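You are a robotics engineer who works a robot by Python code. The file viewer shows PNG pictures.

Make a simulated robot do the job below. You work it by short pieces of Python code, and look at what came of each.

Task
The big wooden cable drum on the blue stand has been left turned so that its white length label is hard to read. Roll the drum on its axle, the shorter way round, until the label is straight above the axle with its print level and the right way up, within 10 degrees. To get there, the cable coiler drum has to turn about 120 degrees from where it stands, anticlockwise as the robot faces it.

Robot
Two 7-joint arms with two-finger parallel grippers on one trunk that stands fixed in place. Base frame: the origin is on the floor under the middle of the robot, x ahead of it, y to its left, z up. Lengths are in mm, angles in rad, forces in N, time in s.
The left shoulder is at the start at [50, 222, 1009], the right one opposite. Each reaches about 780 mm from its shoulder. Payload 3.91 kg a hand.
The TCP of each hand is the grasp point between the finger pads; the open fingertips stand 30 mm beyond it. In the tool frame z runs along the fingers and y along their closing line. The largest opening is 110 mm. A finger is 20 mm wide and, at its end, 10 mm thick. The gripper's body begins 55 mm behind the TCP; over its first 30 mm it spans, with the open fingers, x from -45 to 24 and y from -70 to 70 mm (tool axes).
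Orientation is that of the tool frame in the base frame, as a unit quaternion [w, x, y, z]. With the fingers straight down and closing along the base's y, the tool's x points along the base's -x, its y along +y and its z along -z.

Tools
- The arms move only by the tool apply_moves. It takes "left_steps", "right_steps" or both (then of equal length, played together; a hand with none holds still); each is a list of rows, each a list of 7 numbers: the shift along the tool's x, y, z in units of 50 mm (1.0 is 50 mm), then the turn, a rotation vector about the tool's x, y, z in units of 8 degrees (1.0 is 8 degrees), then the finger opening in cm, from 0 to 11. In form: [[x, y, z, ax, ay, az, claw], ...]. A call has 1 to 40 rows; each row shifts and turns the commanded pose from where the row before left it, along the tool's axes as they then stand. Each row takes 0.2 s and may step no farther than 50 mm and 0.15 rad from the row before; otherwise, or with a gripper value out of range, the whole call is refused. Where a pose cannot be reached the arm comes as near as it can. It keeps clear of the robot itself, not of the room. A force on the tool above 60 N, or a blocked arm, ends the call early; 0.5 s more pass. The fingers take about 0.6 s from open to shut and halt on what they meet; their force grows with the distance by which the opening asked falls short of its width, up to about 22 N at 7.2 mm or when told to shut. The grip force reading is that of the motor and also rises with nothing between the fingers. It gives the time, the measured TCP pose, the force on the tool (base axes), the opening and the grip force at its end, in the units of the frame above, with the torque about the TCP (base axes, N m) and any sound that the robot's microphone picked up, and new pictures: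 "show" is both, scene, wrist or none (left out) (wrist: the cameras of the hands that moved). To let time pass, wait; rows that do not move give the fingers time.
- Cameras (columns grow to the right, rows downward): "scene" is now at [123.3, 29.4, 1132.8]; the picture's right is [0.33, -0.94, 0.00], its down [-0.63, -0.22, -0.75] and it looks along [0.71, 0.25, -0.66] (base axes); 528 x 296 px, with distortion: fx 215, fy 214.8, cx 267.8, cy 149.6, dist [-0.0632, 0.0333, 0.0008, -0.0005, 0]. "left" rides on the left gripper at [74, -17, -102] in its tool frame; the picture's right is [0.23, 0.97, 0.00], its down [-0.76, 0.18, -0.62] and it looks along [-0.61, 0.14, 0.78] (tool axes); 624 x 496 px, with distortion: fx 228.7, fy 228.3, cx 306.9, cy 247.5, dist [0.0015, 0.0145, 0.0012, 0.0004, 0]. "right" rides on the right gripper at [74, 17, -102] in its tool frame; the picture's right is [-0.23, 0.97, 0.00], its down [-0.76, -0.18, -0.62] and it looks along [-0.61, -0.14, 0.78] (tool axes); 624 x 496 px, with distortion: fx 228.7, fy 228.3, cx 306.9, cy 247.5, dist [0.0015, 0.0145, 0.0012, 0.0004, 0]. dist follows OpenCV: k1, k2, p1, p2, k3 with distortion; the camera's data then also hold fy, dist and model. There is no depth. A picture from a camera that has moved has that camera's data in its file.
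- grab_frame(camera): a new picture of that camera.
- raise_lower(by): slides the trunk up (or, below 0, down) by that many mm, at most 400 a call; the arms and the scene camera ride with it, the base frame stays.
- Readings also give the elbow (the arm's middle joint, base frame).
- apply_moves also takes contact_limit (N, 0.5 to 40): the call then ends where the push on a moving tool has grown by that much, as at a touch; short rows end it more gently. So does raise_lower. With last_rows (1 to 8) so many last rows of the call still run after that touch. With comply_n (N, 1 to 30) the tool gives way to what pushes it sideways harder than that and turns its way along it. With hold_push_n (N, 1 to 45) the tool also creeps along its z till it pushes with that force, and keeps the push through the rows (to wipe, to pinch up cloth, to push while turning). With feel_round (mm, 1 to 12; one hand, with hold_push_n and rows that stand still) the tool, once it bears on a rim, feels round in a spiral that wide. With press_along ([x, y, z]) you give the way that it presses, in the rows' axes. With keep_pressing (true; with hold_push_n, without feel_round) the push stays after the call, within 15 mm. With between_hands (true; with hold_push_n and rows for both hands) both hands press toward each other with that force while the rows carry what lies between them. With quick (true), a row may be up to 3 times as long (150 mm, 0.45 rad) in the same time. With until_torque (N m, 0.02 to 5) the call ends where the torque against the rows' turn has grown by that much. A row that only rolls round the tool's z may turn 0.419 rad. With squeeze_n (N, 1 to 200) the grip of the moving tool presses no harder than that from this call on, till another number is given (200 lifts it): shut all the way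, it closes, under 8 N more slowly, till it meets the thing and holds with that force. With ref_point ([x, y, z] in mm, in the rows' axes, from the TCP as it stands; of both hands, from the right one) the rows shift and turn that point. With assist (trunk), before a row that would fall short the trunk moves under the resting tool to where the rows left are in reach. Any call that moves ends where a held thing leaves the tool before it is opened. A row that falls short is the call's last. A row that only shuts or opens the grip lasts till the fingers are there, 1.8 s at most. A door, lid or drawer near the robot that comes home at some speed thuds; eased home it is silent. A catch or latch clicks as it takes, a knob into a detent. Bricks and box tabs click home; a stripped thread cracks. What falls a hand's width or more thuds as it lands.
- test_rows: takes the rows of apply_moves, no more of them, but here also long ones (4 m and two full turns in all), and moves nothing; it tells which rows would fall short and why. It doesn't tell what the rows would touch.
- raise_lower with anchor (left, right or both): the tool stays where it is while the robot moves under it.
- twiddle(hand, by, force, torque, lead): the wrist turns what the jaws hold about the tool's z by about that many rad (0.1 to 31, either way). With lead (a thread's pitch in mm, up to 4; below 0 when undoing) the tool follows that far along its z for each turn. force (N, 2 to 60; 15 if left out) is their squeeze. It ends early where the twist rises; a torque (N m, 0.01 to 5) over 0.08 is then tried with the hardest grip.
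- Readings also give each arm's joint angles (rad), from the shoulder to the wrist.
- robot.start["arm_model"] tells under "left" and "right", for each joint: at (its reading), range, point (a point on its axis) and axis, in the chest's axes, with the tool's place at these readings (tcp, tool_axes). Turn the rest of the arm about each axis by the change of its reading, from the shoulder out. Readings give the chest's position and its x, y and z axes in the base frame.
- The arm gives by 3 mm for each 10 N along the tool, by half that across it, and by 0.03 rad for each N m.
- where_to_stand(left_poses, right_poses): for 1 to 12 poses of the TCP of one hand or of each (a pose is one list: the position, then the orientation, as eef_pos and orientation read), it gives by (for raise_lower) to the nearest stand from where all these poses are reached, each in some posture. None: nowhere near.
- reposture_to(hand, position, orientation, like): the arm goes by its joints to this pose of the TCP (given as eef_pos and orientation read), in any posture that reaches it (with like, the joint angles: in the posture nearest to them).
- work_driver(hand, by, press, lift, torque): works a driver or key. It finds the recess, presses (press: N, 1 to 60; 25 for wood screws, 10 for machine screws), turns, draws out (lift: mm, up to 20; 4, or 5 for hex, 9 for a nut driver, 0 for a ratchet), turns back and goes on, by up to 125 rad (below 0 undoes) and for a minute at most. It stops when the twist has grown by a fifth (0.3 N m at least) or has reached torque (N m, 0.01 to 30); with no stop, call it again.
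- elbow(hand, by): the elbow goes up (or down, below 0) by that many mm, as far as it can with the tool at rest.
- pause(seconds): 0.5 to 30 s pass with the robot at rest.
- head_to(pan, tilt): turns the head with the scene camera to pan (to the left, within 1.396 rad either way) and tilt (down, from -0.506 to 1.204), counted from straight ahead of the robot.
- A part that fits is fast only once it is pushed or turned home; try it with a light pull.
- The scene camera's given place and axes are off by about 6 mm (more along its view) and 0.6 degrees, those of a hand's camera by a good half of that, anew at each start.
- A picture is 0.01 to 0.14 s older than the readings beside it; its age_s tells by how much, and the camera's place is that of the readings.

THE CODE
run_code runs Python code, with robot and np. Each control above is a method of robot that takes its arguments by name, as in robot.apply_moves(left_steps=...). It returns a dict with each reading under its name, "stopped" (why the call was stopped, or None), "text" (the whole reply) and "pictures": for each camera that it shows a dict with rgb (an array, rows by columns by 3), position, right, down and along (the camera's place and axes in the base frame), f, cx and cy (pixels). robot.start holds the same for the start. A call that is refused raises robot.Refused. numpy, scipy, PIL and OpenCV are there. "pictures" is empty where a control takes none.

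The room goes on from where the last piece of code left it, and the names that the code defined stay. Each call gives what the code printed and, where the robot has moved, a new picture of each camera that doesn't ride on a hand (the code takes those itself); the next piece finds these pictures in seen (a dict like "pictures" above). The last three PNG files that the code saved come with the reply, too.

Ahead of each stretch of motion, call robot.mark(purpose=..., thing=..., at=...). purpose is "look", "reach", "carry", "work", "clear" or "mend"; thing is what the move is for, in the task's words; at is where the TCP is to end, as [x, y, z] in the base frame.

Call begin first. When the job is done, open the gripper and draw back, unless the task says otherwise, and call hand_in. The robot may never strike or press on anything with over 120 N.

Request:
begin()

```text
The code runs in /workdir/runs/start0.
time_s: 0.0
left_eef_pos: [424.7, 397.7, 1020.1]
left_orientation: [0.0, 0.0, 1.0, 0.0]
left_contact_force: [0.8, -0.5, -0.8]
left_torque: [-0.01, -0.03, 0.02]
left_finger_gap: 110.0
left_finger_force: 0.1
left_joint angles: [-0.433, 2.208, 0.583, 1.48, 2.135, -1.67, 0.258]
left_elbow: [143.0, 455.7, 1167.5]
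right_eef_pos: [464.7, -2.6, 959.3]
right_orientation: [0.0, 0.001, 1.0, 0.0]
right_contact_force: [0.0, -0.1, 1.0]
right_torque: [0.0, 0.01, -0.01]
right_finger_gap: 110.2
right_finger_force: 0.1
right_joint angles: [1.744, 0.154, -1.335, 1.295, -1.471, 1.869, -1.963]
right_elbow: [340.9, -246.1, 1064.3]
trunk travel left (down, up): [-251.0, 231.0]
chest position: [-0.4, -0.4, 1009.5]
chest axes: [[1.0, 0.0, 0.0], [0.0, 1.0, 0.0], [0.0, 0.0, 1.0]]
head pan, tilt: [0.339, 0.724]
at 0 s; pictures: scene
```

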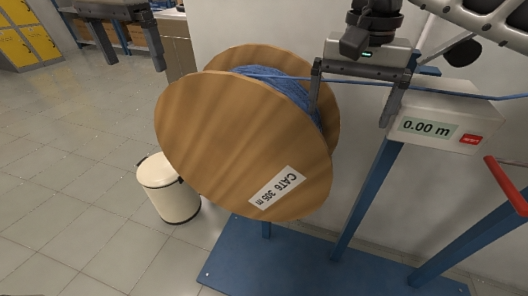

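```python
from PIL import Image
import cv2
print(robot.start.keys())
print(robot.start['arm_model'])
P={}
for c in ['scene','left','right']:
    r=robot.grab_frame(camera=c)
    p=r['pictures'][c]; P[c]=p
    print(c,{k:v for k,v in p.items() if k!='rgb'})
    im=Image.fromarray(p['rgb']); s=3 if c=='scene' else 2
    im.resize((im.width*s,im.height*s),Image.LANCZOS).save(c+'.png')
```

```text
dict_keys(['stopped', 'text', 'time_s', 'left_eef_pos', 'left_orientation', 'left_contact_force', 'left_torque', 'left_finger_gap', 'left_finger_force', 'left_joint angles', 'left_elbow', 'right_eef_pos', 'right_orientation', 'right_contact_force', 'right_torque', 'right_finger_gap', 'right_finger_force', 'right_joint angles', 'right_elbow', 'trunk travel left (down, up)', 'chest position', 'chest axes', 'head pan, tilt', 'pictures', 'arm_model'])
{'left': {'at': [-0.43371, 2.20819, 0.58381, 1.48074, 2.13524, -1.67011, 0.25866], 'range': [[-1.15192, 2.96706], [-0.40143, 2.56563], [-2.56563, 2.56563], [0.03491, 2.51327], [-2.86234, 2.86234], [-2.00713, 2.00713], [-3.00197, 3.00197]], 'point': [[50.0, 157.8, 0.0], [50.0, 222.2, 0.0], [72.3, 294.0, 48.2], [143.3, 454.9, 161.7], [235.2, 448.0, 181.6], [423.6, 398.2, 201.1], [423.6, 398.2, 146.1]], 'axis': [[0.0, -1.0, 0.0], [0.9074, 0.0, -0.4202], [-0.25, -0.8037, -0.54], [0.2184, 0.4965, -0.8401], [-0.962, 0.2543, -0.0997], [-0.2555, -0.9668, -0.001], [-0.0007, -0.0009, 1.0]], 'slides': [False, False, False, False, False, False, False], 'tcp': [423.7, 398.4, 11.1], 'tool_axes': [[-1.0, -0.0003, -0.0007], [-0.0003, 1.0, 0.0009], [0.0007, 0.0009, -1.0]]}, 'right': {'at': [1.74428, 0.15324, -1.33448, 1.29538, -1.47149, 1.86855, -1.96297], 'range': [[-1.15192, 2.96706], [-0.40143, 2.56563], [-2.56563, 2.56563], [0.03491, 2.51327], [-2.86234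, 2.86234], [-2.00713, 2.00713], [-3.00197, 3.00197]], 'point': [[50.0, -157.8, 0.0], [50.0, -222.2, 0.0], [136.9, -235.9, 15.2], [341.8, -248.4, 55.9], [393.7, -175.2, 84.8], [465.5, -2.3, 142.2], [465.5, -2.3, 87.2]], 'axis': [[0.0, -1.0, 0.0], [0.1726, 0.0, -0.985], [0.9735, -0.1526, 0.1706], [-0.203, -0.2315, 0.9514], [0.3665, 0.8831, 0.293], [-0.9237, 0.3832, 0.0003], [-0.0004, -0.0002, -1.0]], 'slides': [False, False, False, False, False, False, False], 'tcp': [465.4, -2.3, -47.8], 'tool_axes': [[-1.0, 0.0011, 0.0004], [0.0011, 1.0, -0.0002], [-0.0004, -0.0002, -1.0]]}}
scene {'position': array([ 123.3,   29.4, 1132.8]), 'right': array([ 0.3322, -0.9432,  0.    ]), 'down': array([-0.6252, -0.2202, -0.7488]), 'along': array([ 0.7062,  0.2487, -0.6628]), 'f': 215.0, 'cx': 267.8, 'cy': 149.6, 'fy': 214.8, 'dist': array([-0.0632,  0.0333,  0.0008, -0.0005,  0.    ]), 'model': 'radial', 'age_s': 0.036}
left {'position': array([ 349.8,  380.7, 1119.9]), 'right': array([-2.268e-01,  9.740e-01,  4.000e-04]), 'down': array([0.7612, 0.177 , 0.6238]), 'along': array([ 0.6075,  0.1417, -0.7815]), 'f': 228.7, 'cx': 306.9, 'cy': 247.5, 'fy': 228.3, 'dist': array([0.0015, 0.0145, 0.0012, 0.0004, 0.    ]), 'model': 'radial', 'age_s': 0.029}
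right {'position': array([ 391.8,   13.6, 1062.9]), 'right': array([ 2.280e-01,  9.737e-01, -3.000e-04]), 'down': array([ 0.7612, -0.178 ,  0.6236]), 'along': array([ 0.6071, -0.1424, -0.7818]), 'f': 228.7, 'cx': 306.9, 'cy': 247.5, 'fy': 228.3, 'dist': array([0.0015, 0.0145, 0.0012, 0.0004, 0.    ]), 'model': 'radial', 'age_s': 0.026}
at 0 s; pictures: scene.png, left.png, right.png
```

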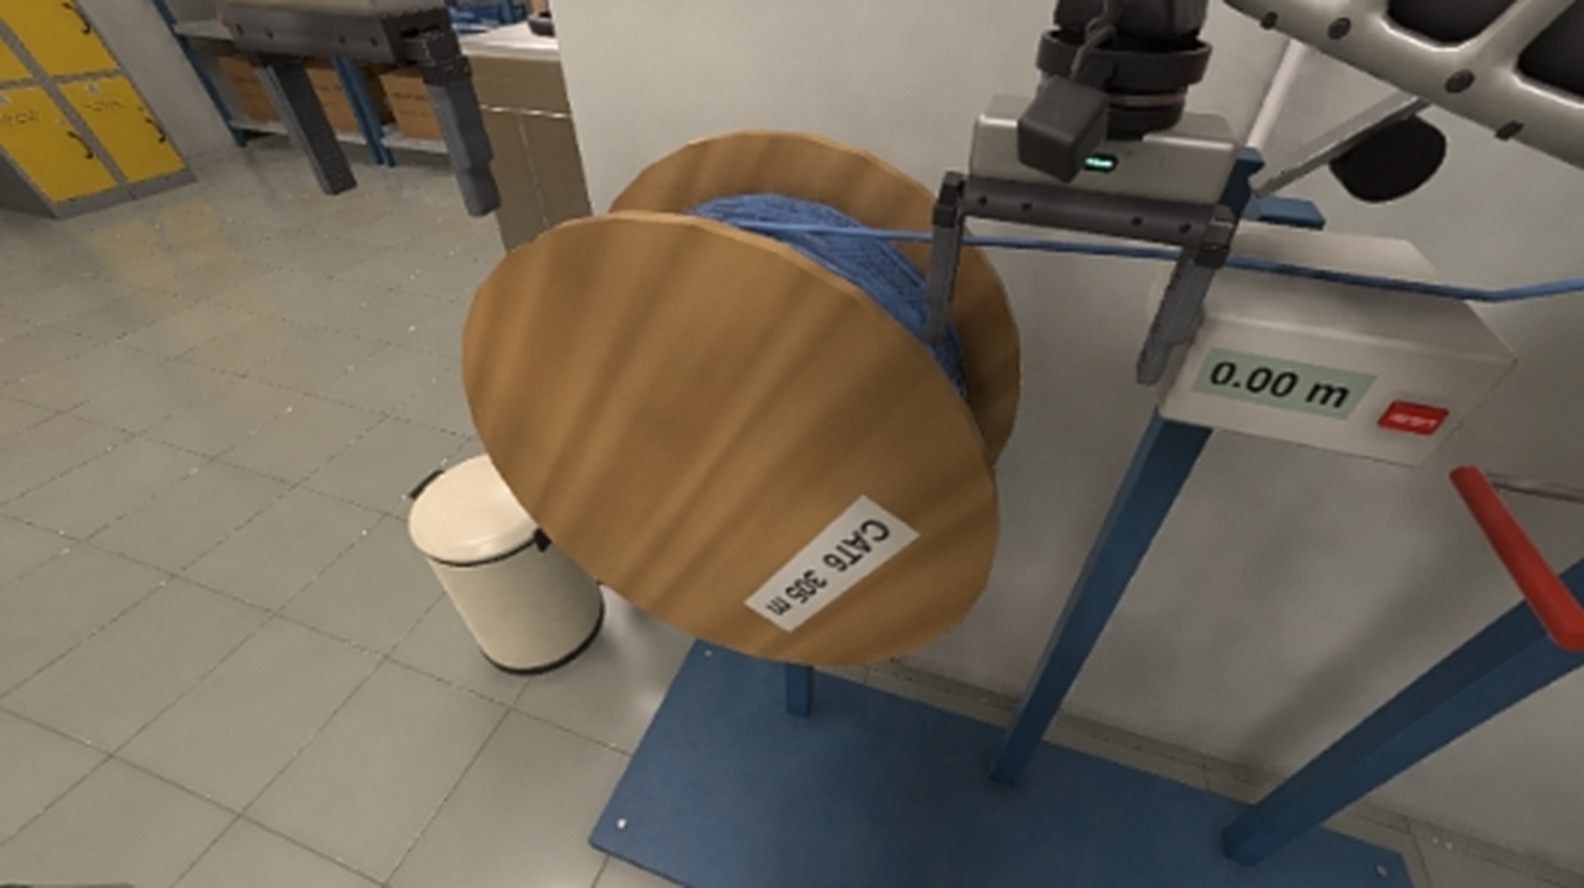

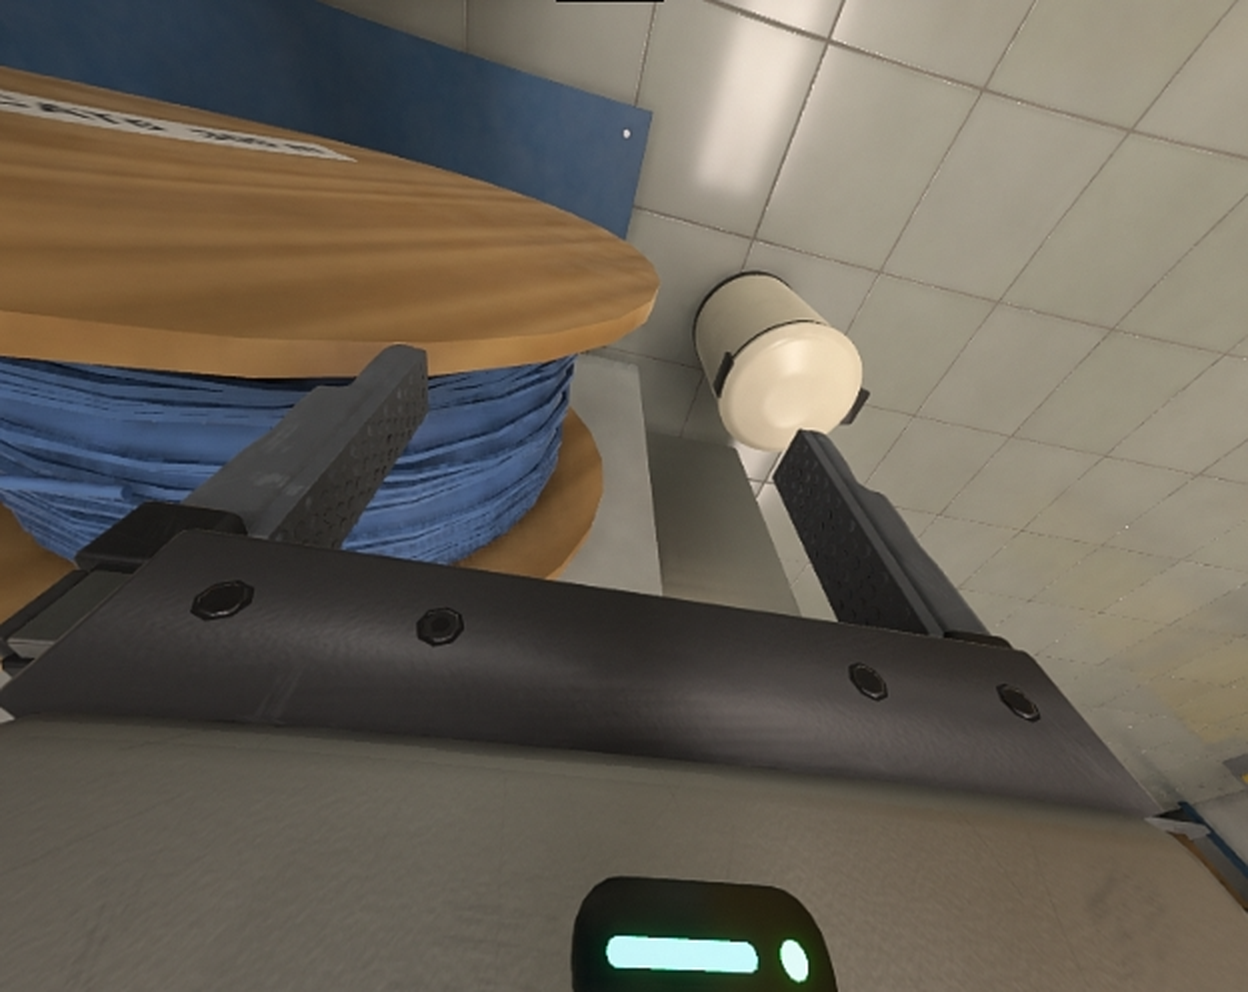

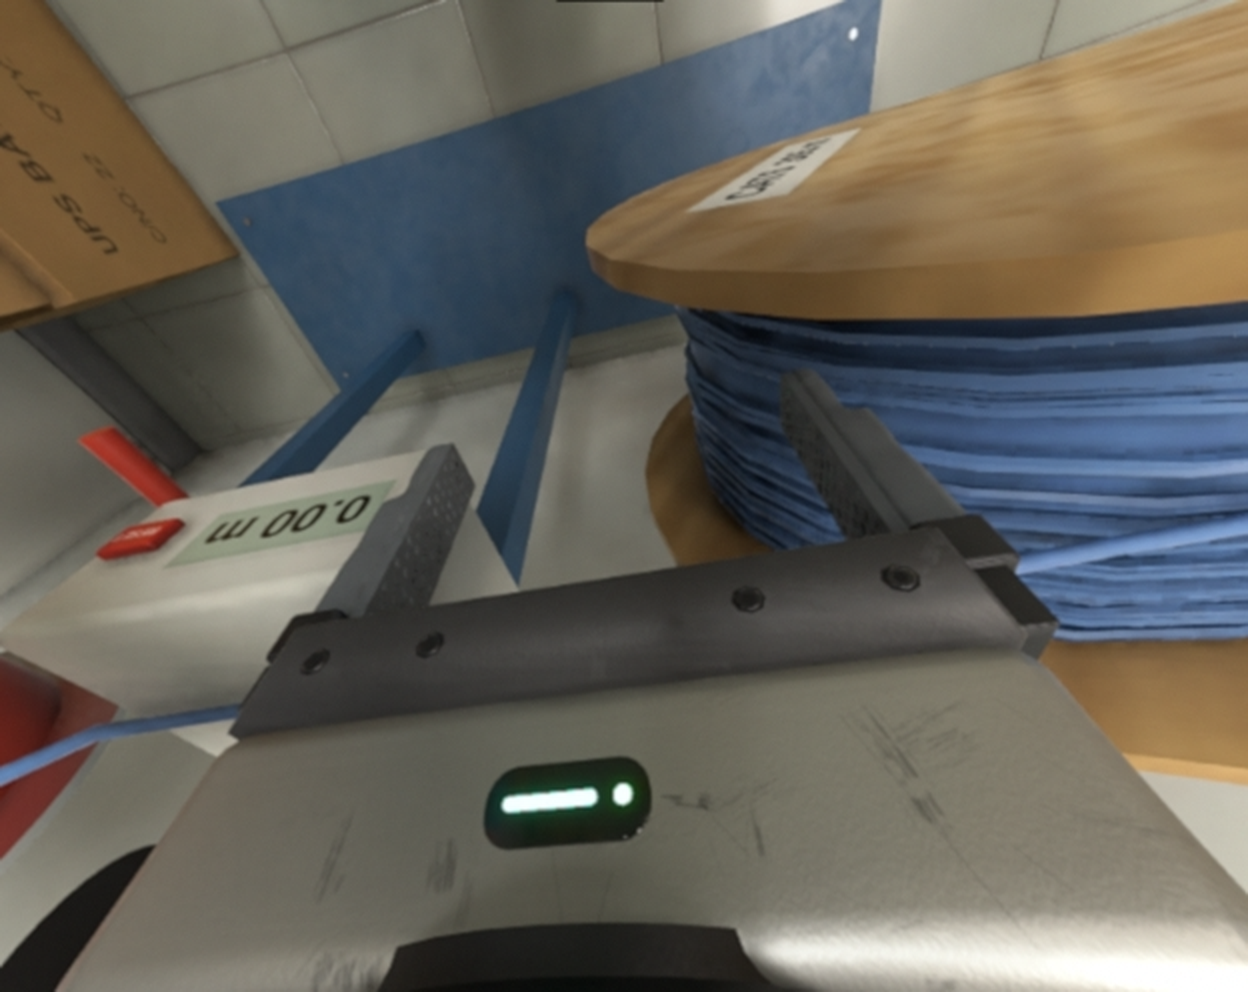

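```python
from PIL import ImageDraw
def crop(p,box,s,name,grid=20):
    im=Image.fromarray(p['rgb']).crop(box); im=im.resize((im.width*s,im.height*s),Image.BICUBIC)
    d=ImageDraw.Draw(im)
    for x in range((box[0]//grid+1)*grid,box[2],grid):
        X=(x-box[0]+.5)*s; d.line([(X,0),(X,8)],fill='red'); d.text((X+2,8),str(x),fill='red')
        for y in range((box[1]//grid+1)*grid,box[3],grid):
            Y=(y-box[1]+.5)*s; d.ellipse([X-1,Y-1,X+1,Y+1],fill='red')
    for y in range((box[1]//grid+1)*grid,box[3],grid):
        Y=(y-box[1]+.5)*s; d.text((2,Y-5),str(y),fill='red')
    im.save(name)
crop(P['scene'],(140,30,360,235),6,'a.png')
crop(P['left'],(0,10,340,220),4,'b.png')
crop(P['right'],(280,0,624,200),4,'c.png')
```

```text
at 0 s; pictures: a.png, b.png, c.png
```

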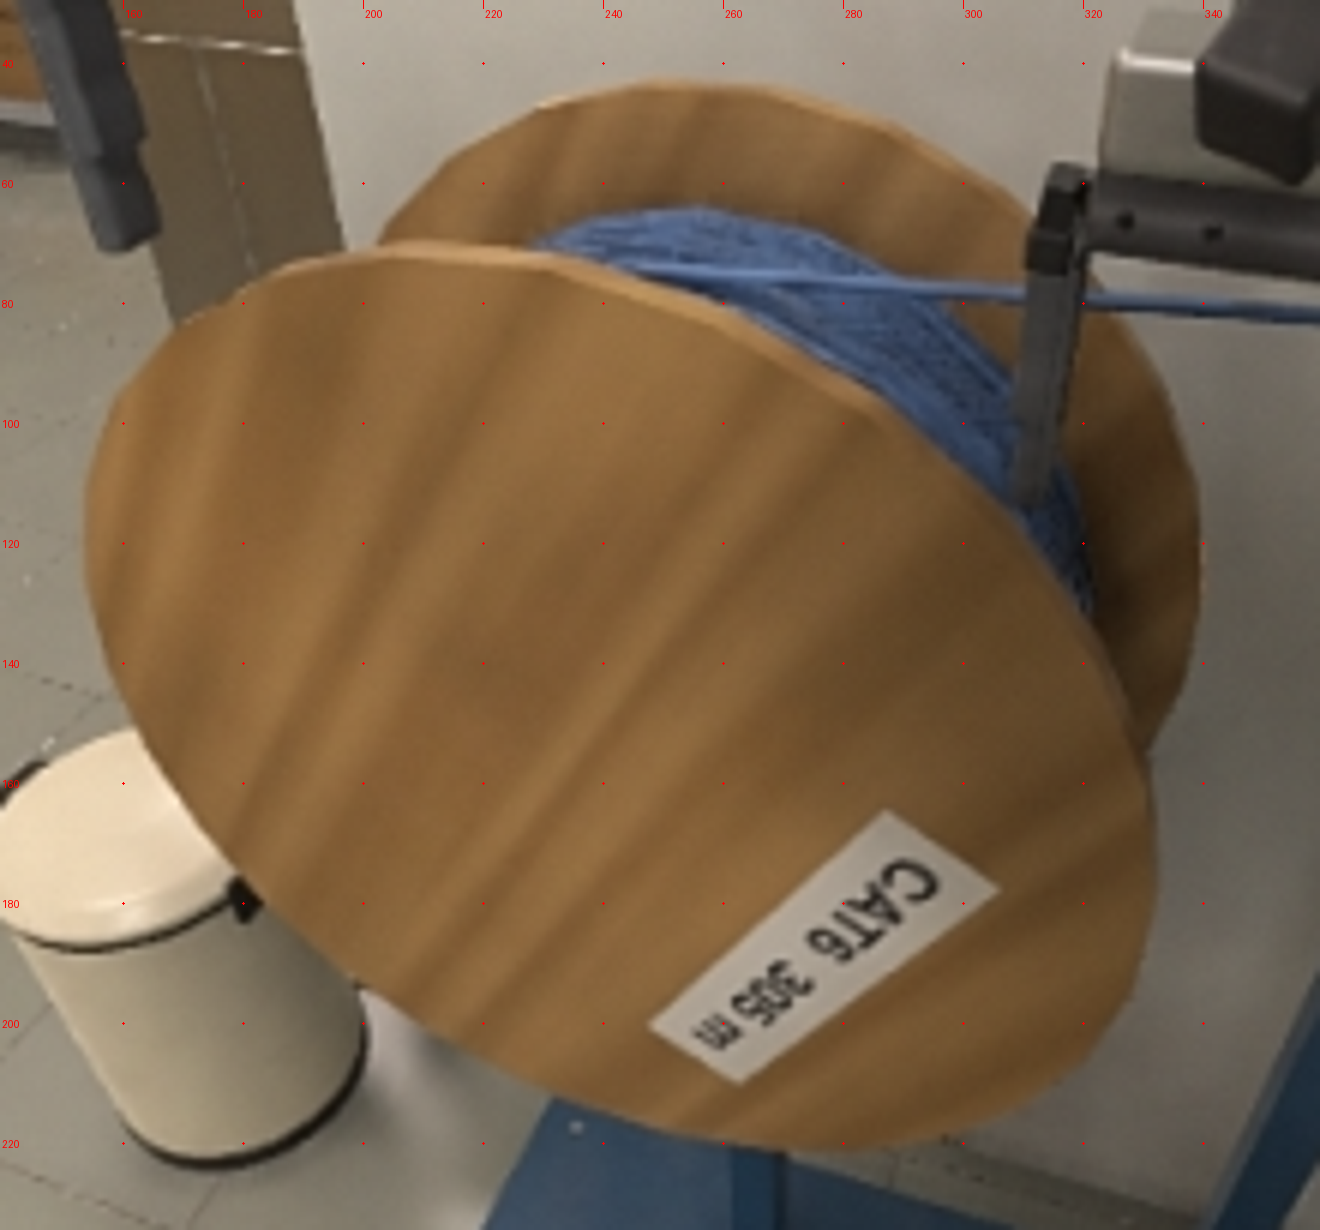

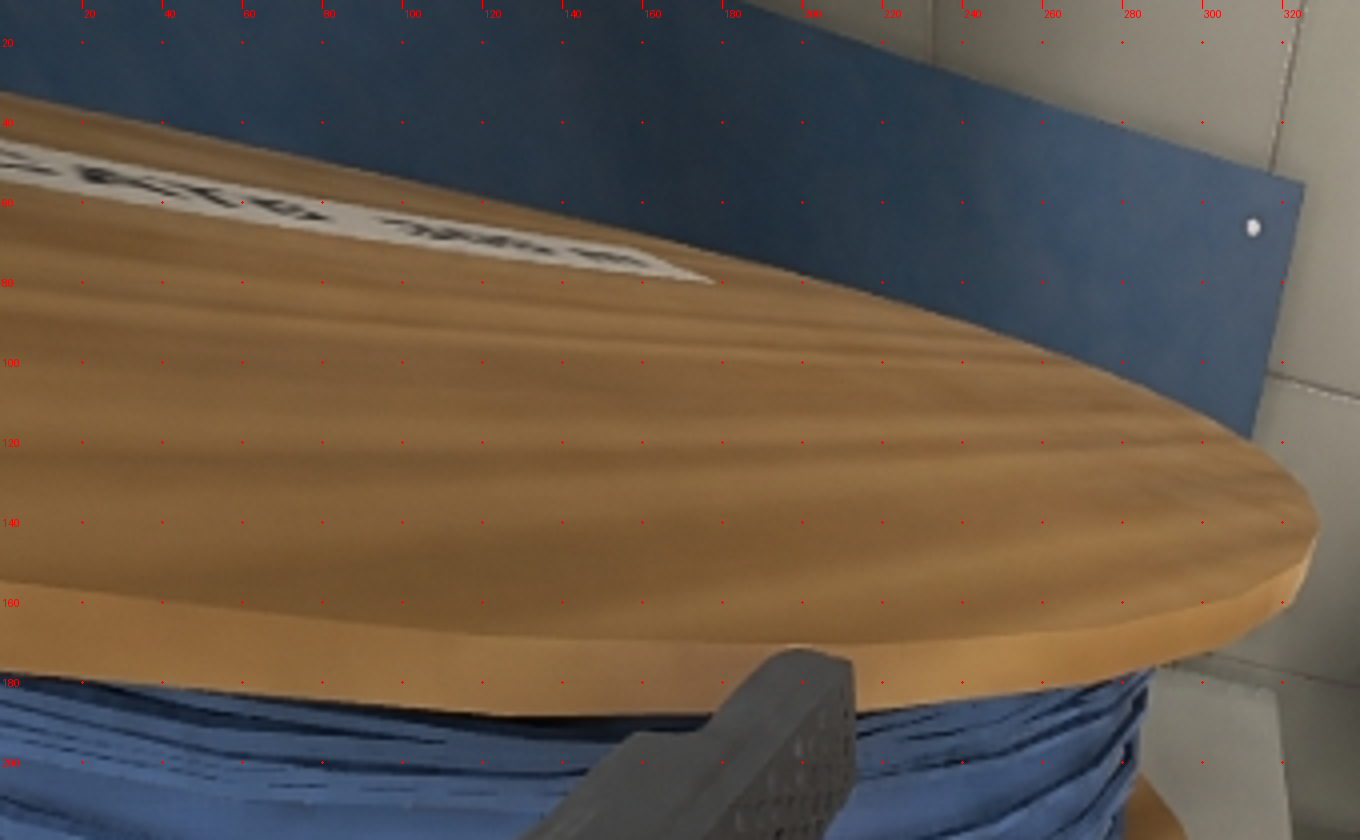

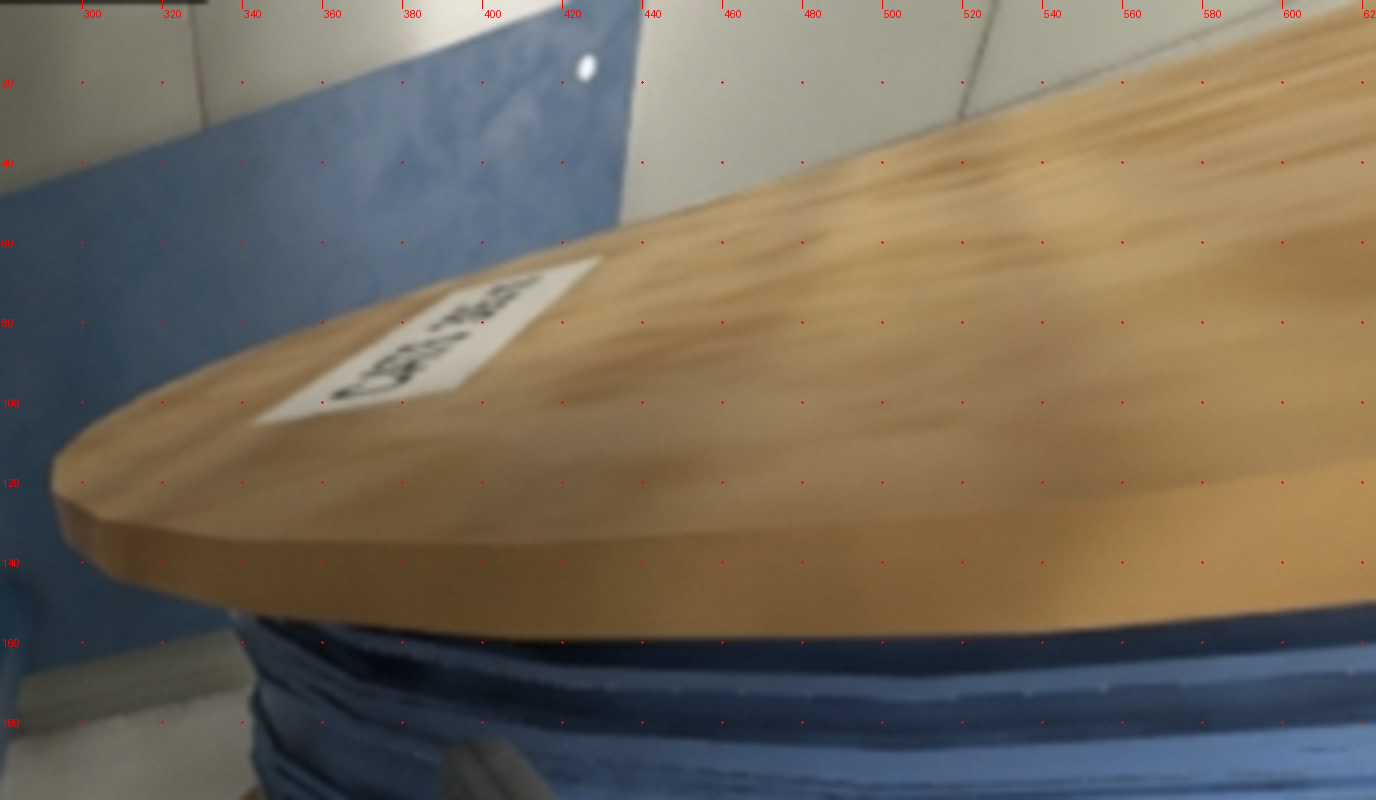

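```python
from scipy.optimize import least_squares
from scipy.spatial.transform import Rotation as Rot
def Kof(p): return np.array([[p['f'],0,p['cx']],[0,p.get('fy',p['f']),p['cy']],[0,0,1.]])
def Rof(p): return np.array([p['right'],p['down'],p['along']])
def proj(p,X):
    X=np.atleast_2d(X).astype(float); Xc=(X-p['position'])@Rof(p).T
    uv,_=cv2.projectPoints(Xc,np.zeros(3),np.zeros(3),Kof(p),np.array(p['dist'],float)); return uv[:,0]
def ray(p,uv):
    uv=np.atleast_2d(uv).astype(float)
    n=cv2.undistortPoints(uv[:,None],Kof(p),np.array(p['dist'],float))[:,0]
    d=np.c_[n,np.ones(len(n))]@Rof(p); return d/np.linalg.norm(d,axis=1)[:,None]
def un(pts,box,s): return np.array(pts)/s-.5+np.array(box[:2])
S=un([(85,540),(92,460),(118,398),(180,330),(280,275),(400,260),(550,273),(720,330),(870,415),(1000,515),(1090,645),(1143,770),(1157,890),(1133,985),(1085,1062),(1010,1112),(920,1143),(820,1151),(720,1143),(600,1110),(500,1070),(400,1015),(300,940),(200,830),(130,720),(98,630)],(140,30),6)
L=un([(0,91),(200,133),(400,178),(600,222),(800,272),(1000,332),(1150,390),(1250,440),(1305,490),(1320,525),(1300,560),(1220,597),(1080,628),(880,642),(700,642),(500,635),(250,611),(0,580)],(0,10),4)
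Rr=un([(1340,5),(1100,78),(900,142),(700,205),(500,266),(300,332),(160,390),(80,438),(53,475),(60,497),(105,520),(230,539),(500,544),(750,530),(1020,509),(1200,483),(1370,457)],(280,0),4)
Lb=un([(0,673),(250,697),(490,715),(690,714),(900,706),(1080,686),(1215,650),(1293,604)],(0,10),4)
Rb=un([(70,545),(115,580),(240,611),(500,638),(750,638),(1030,633),(1200,617),(1370,600)],(280,0),4)
def basis(yaw,pit=0):
    n=np.array([np.cos(yaw)*np.cos(pit),np.sin(yaw)*np.cos(pit),np.sin(pit)]); u=np.array([np.sin(yaw),-np.cos(yaw),0]); v=np.cross(u,n); return n,u,v
th=np.linspace(0,2*np.pi,2000)
def circ(c,R,yaw,off=0,pit=0):
    n,u,v=basis(yaw,pit); return c+off*n+R*(np.cos(th)[:,None]*u+np.sin(th)[:,None]*v)
def dist(p,pts,X):
    uv=proj(p,X); out=[]
    for q in pts:
        i=np.argmin(((uv[:-1]-q)**2).sum(1)); t=uv[i+1]-uv[i]; t/=np.linalg.norm(t); e=q-uv[i]; out.append(t[0]*e[1]-t[1]*e[0])
    return np.array(out)
def res(x):
    X=circ(x[:3],x[3],x[4]); Xb=circ(x[:3],x[3],x[4],x[5])
    return np.r_[dist(P['scene'],S,X),dist(P['left'],L,X),dist(P['right'],Rr,X),dist(P['left'],Lb,Xb),dist(P['right'],Rb,Xb)]
f=least_squares(res,[430,200,780,200,0,15],x_scale=[1,1,1,1,.005,1],diff_step=None)
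print(f.x,np.degrees(f.x[4])); print(np.round(f.fun,1))
c=f.x[:3];R=f.x[3];yaw=f.x[4];n,u,v=basis(yaw)
def onpl(p,uv,off=0):
    d=ray(p,uv); t=((c+off*n-p['position'])@n)/(d@n); return p['position']+t[:,None]*d
lab=onpl(P['scene'],un([(886,809),(1001,889),(740,1084),(648,1025)],(140,30),6))
def labinfo(lab):
    q=np.c_[(lab-c)@u,(lab-c)@v]; m=q.mean(0); print(q.round(1),m,np.linalg.norm(m),'ang',np.degrees(np.arctan2(m[1],m[0])))
    e=(q[3]-q[0])+(q[2]-q[1]); print('text dir',np.degrees(np.arctan2(e[1],e[0])))
labinfo(lab)
labinfo(onpl(P['right'],un([(457,387),(252,425),(450,295),(603,256)],(280,0),4)))
# back flange
B=un([(385,238),(450,160),(540,108),(640,90),(760,97),(890,135),(1010,210),(1160,370),(1198,490),(1200,600),(1180,690)],(140,30),6)
g=least_squares(lambda x:dist(P['scene'],B,circ(c,R,yaw,x[0])),[200]);print(g.x,g.fun.round(1))
```

```text
[4.27050999e+02 2.07640249e+02 7.73994136e+02 2.19186024e+02
 2.52692561e-02 1.29279030e+01] 1.4478217266671165
[ 1.4  2.5  2.8  2.6  2.5  0.8 -0.2 -1.6 -2.5 -1.9 -4.1 -5.1 -5.3 -5.
 -3.1 -2.4 -1.5 -1.2 -0.7 -0.9 -0.5 -0.1  0.2 -0.   0.5  0.7 13.4 11.5
  9.2  7.7  6.   4.1  2.7  2.5  1.7  1.9  0.3 -1.3 -1.2 -2.  -2.6 -2.5
 -3.1 -2.6 -9.5 -6.7 -5.8 -5.  -3.3 -1.5 -0.4  0.2  0.5  0.4  0.   0.
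  1.1  1.8  3.9  3.7  4.1 -0.8 -2.1 -1.6 -2.5 -1.9 -0.7 -0.1  1.2  0.4
 -0.2 -1.1  0.  -0.   2.2  1.6  1.8]
[[ 112.6   42.9]
 [ 155.7   16.5]
 [  56.4 -153.2]
 [  13.2 -126.4]] [ 84.46105398 -55.02015838] 100.80122750849371 ang -33.08128204743591
text dir -120.36919865889377
[[ 125.    48.4]
 [ 166.5   18.1]
 [  78.6 -122.4]
 [  39.6  -92.6]] [102.41331151 -37.10639151] 108.92828220969164 ang -19.916464953615282
text dir -121.60958381355898
[173.16442475] [ 0.2  1.3  1.7  0.9  0.2 -0.  -1.  -0.3 -1.9 -3.1 -3. ]
at 0 s; pictures: none, as the robot has not moved
```

```python
def tri(obs):
    A=np.zeros((3,3));b=np.zeros(3)
    for p,uv in obs:
        d=ray(p,uv)[0];M=np.eye(3)-np.outer(d,d);A+=M;b+=M@p['position']
    X=np.linalg.solve(A,b); return X,[np.round(proj(p,X)[0]-uv,1) for p,uv in obs]
ls=un([(886,809),(1001,889),(740,1084),(648,1025)],(140,30),6)
lr=un([(457,387),(252,425),(450,295),(603,256)],(280,0),4)
ll=un([(0,0),(0,0),(636,248),(716,284)],(0,10),4)
for i in range(4):
    o=[(P['scene'],ls[i]),(P['right'],lr[i])]+([(P['left'],ll[i])] if i>1 else [])
    print(tri(o))
print('bolt',tri([(P['scene'],un([(622,823)],(0,0),3)[0]),(P['left'],un([(1253,227)],(0,10),4)[0]),(P['right'],un([(587,67)],(280,0),4)[0])]))
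print('corner',tri([(P['scene'],un([(590,843)],(0,0),3)[0]),(P['left'],un([(1305,184)],(0,10),4)[0])]))
def res(x):
    X=circ(x[:3],x[3],x[4],0,x[6]); Xb=circ(x[:3],x[3],x[4],x[5],x[6])
    return np.r_[dist(P['scene'],S,X),dist(P['left'],L,X),dist(P['right'],Rr,X),dist(P['left'],Lb,Xb),dist(P['right'],Rb,Xb)]
f=least_squares(res,[430,200,780,220,0,15,0],x_scale=[1,1,1,1,.005,1,.005])
print(f.x,np.degrees(f.x[[4,6]])); print(np.round(f.fun,1))
for k in P:
    im=Image.fromarray(P[k]['rgb']); s=2; im=im.resize((im.width*s,im.height*s),Image.BICUBIC); d=ImageDraw.Draw(im)
    for off in (0,f.x[5]):
        for q in proj(P[k],circ(f.x[:3],f.x[3],f.x[4],off,f.x[6]))[::5]:
            q=(q+.5)*s; d.ellipse([q[0]-1,q[1]-1,q[0]+1,q[1]+1],fill='red')
    im.save(k+'.png')
```

```text
(array([432.54553855,  90.91296557, 812.24554924]), [array([2.2, 1.2]), array([ 6. , -0.7])])
(array([432.12805129,  46.88221264, 788.40714624]), [array([2.4, 0.9]), array([ 5.2, -1. ])])
(array([423.63701977, 141.41879347, 629.63523   ]), [array([2.8, 0.7]), array([ 4.4, -7.5]), array([1.6, 5. ])])
(array([423.30568326, 184.04615788, 655.89312267]), [array([2.8, 0.5]), array([ 5.1, -8.2]), array([1.8, 4.4])])
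bolt (array([359.08485312, 403.89440435,  52.37270637]), [array([1.6, 0.8]), array([-0.3,  3.4]), array([ 3. , -5.5])])
corner (array([313.27977976, 438.32532855,  69.2609699 ]), [array([-0.5,  0.4]), array([-0.5,  0.6])])
[ 4.26863817e+02  2.07606099e+02  7.73460839e+02  2.18878388e+02
  2.46146169e-02  1.28686128e+01 -3.60404135e-03] [ 1.41031366 -0.20649636]
[  1.7   2.9   3.3   3.    2.9   1.2   0.1  -1.3  -2.2  -1.6  -3.8  -4.8
  -5.1  -4.9  -3.2  -2.6  -1.8  -1.5  -1.1  -1.2  -0.8  -0.4   0.   -0.1
   0.6   0.9  12.9  10.9   8.6   7.1   5.4   3.6   2.3   2.2   1.7   2.1
   0.6  -1.2  -1.3  -2.2  -2.9  -2.9  -3.5  -2.9 -10.1  -7.3  -6.5  -5.7
  -4.1  -2.1  -0.9  -0.1   0.6   0.8   0.4   0.2   1.    1.5   3.5   3.2
   3.5  -0.8  -2.2  -1.7  -2.6  -1.9  -0.7   0.1   1.5   0.8   0.2  -0.8
   0.2   0.    2.1   1.5   1.6]
at 0 s; pictures: scene.png, left.png, right.png
```

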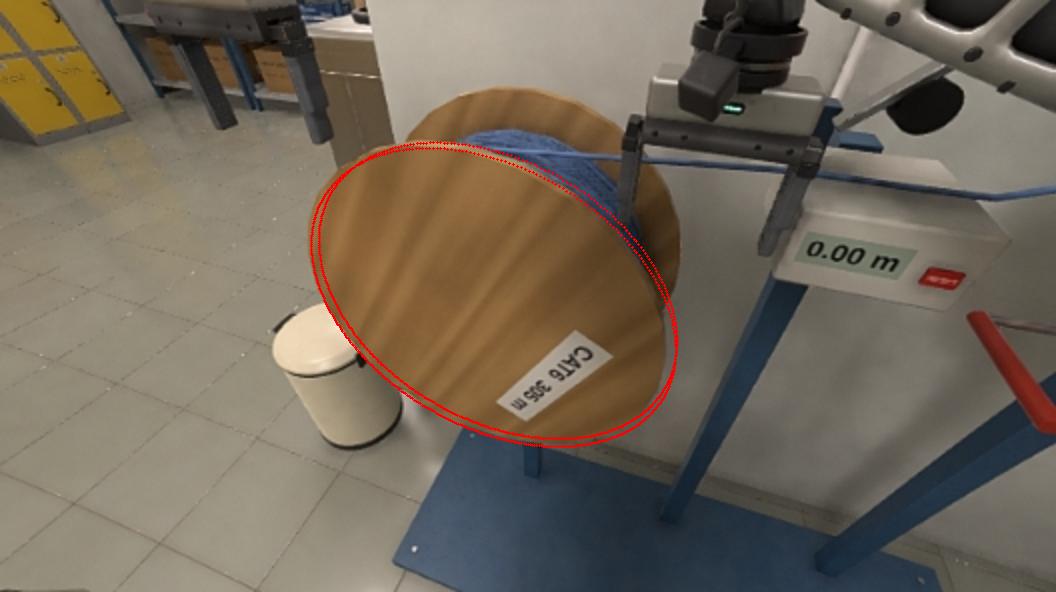

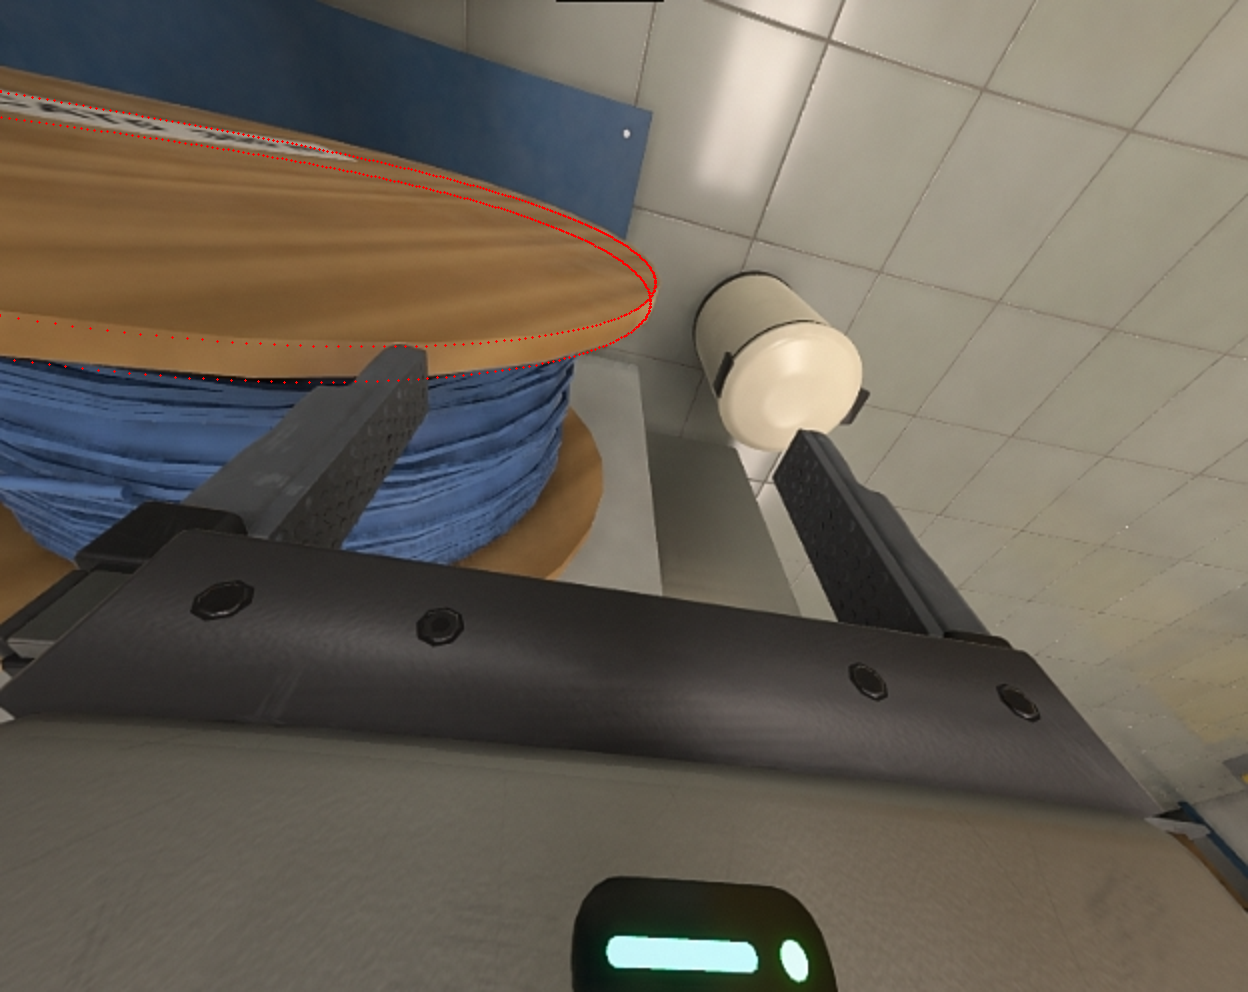

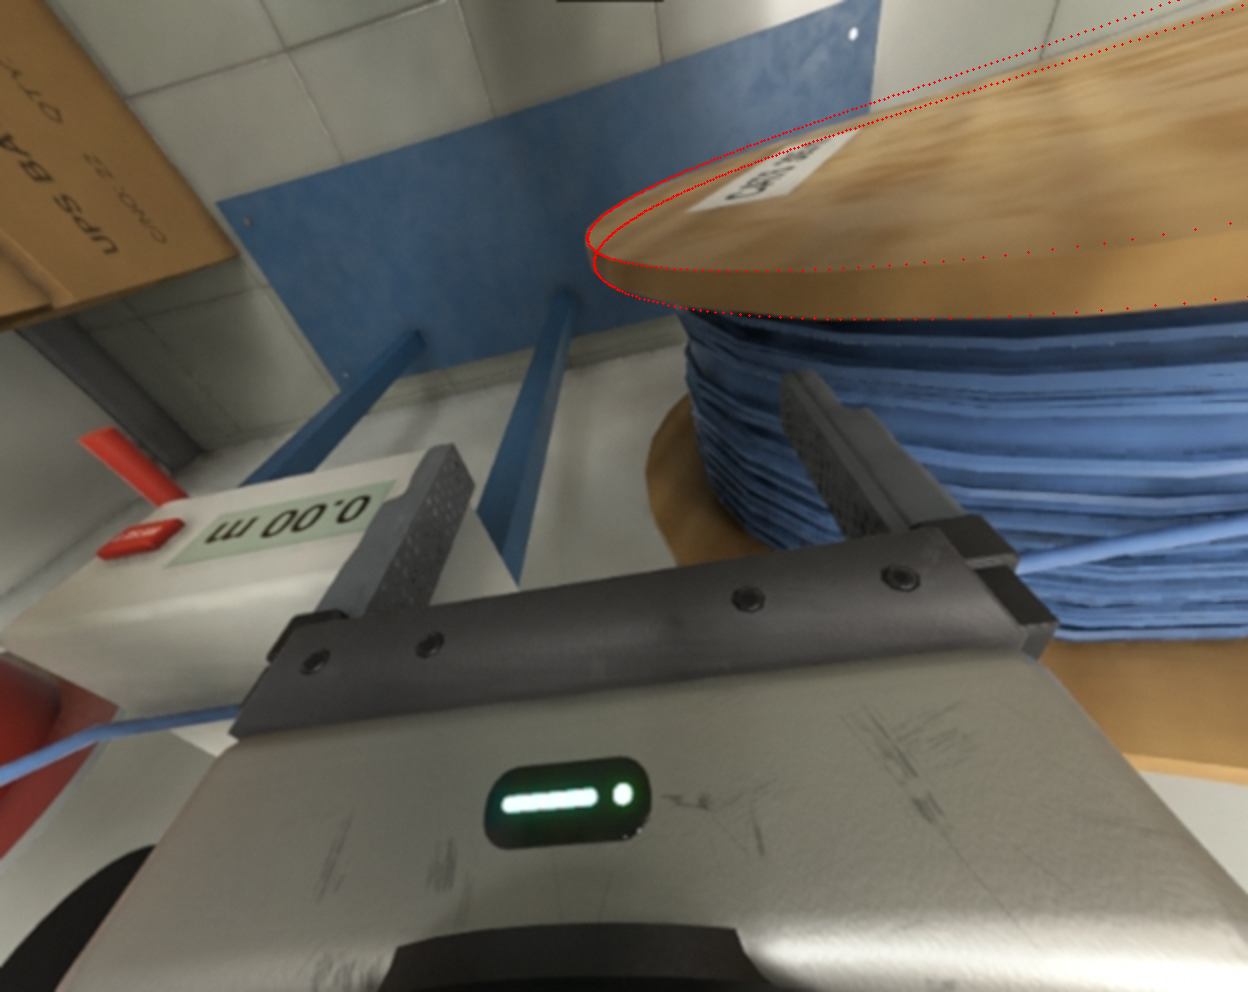

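```python
crop(P['scene'],(290,20,528,200),6,'a.png')
crop(P['scene'],(60,0,300,296),4,'b.png')
crop(P['right'],(0,80,330,380),4,'c.png')
```

```text
at 0 s; pictures: a.png, b.png, c.png
```

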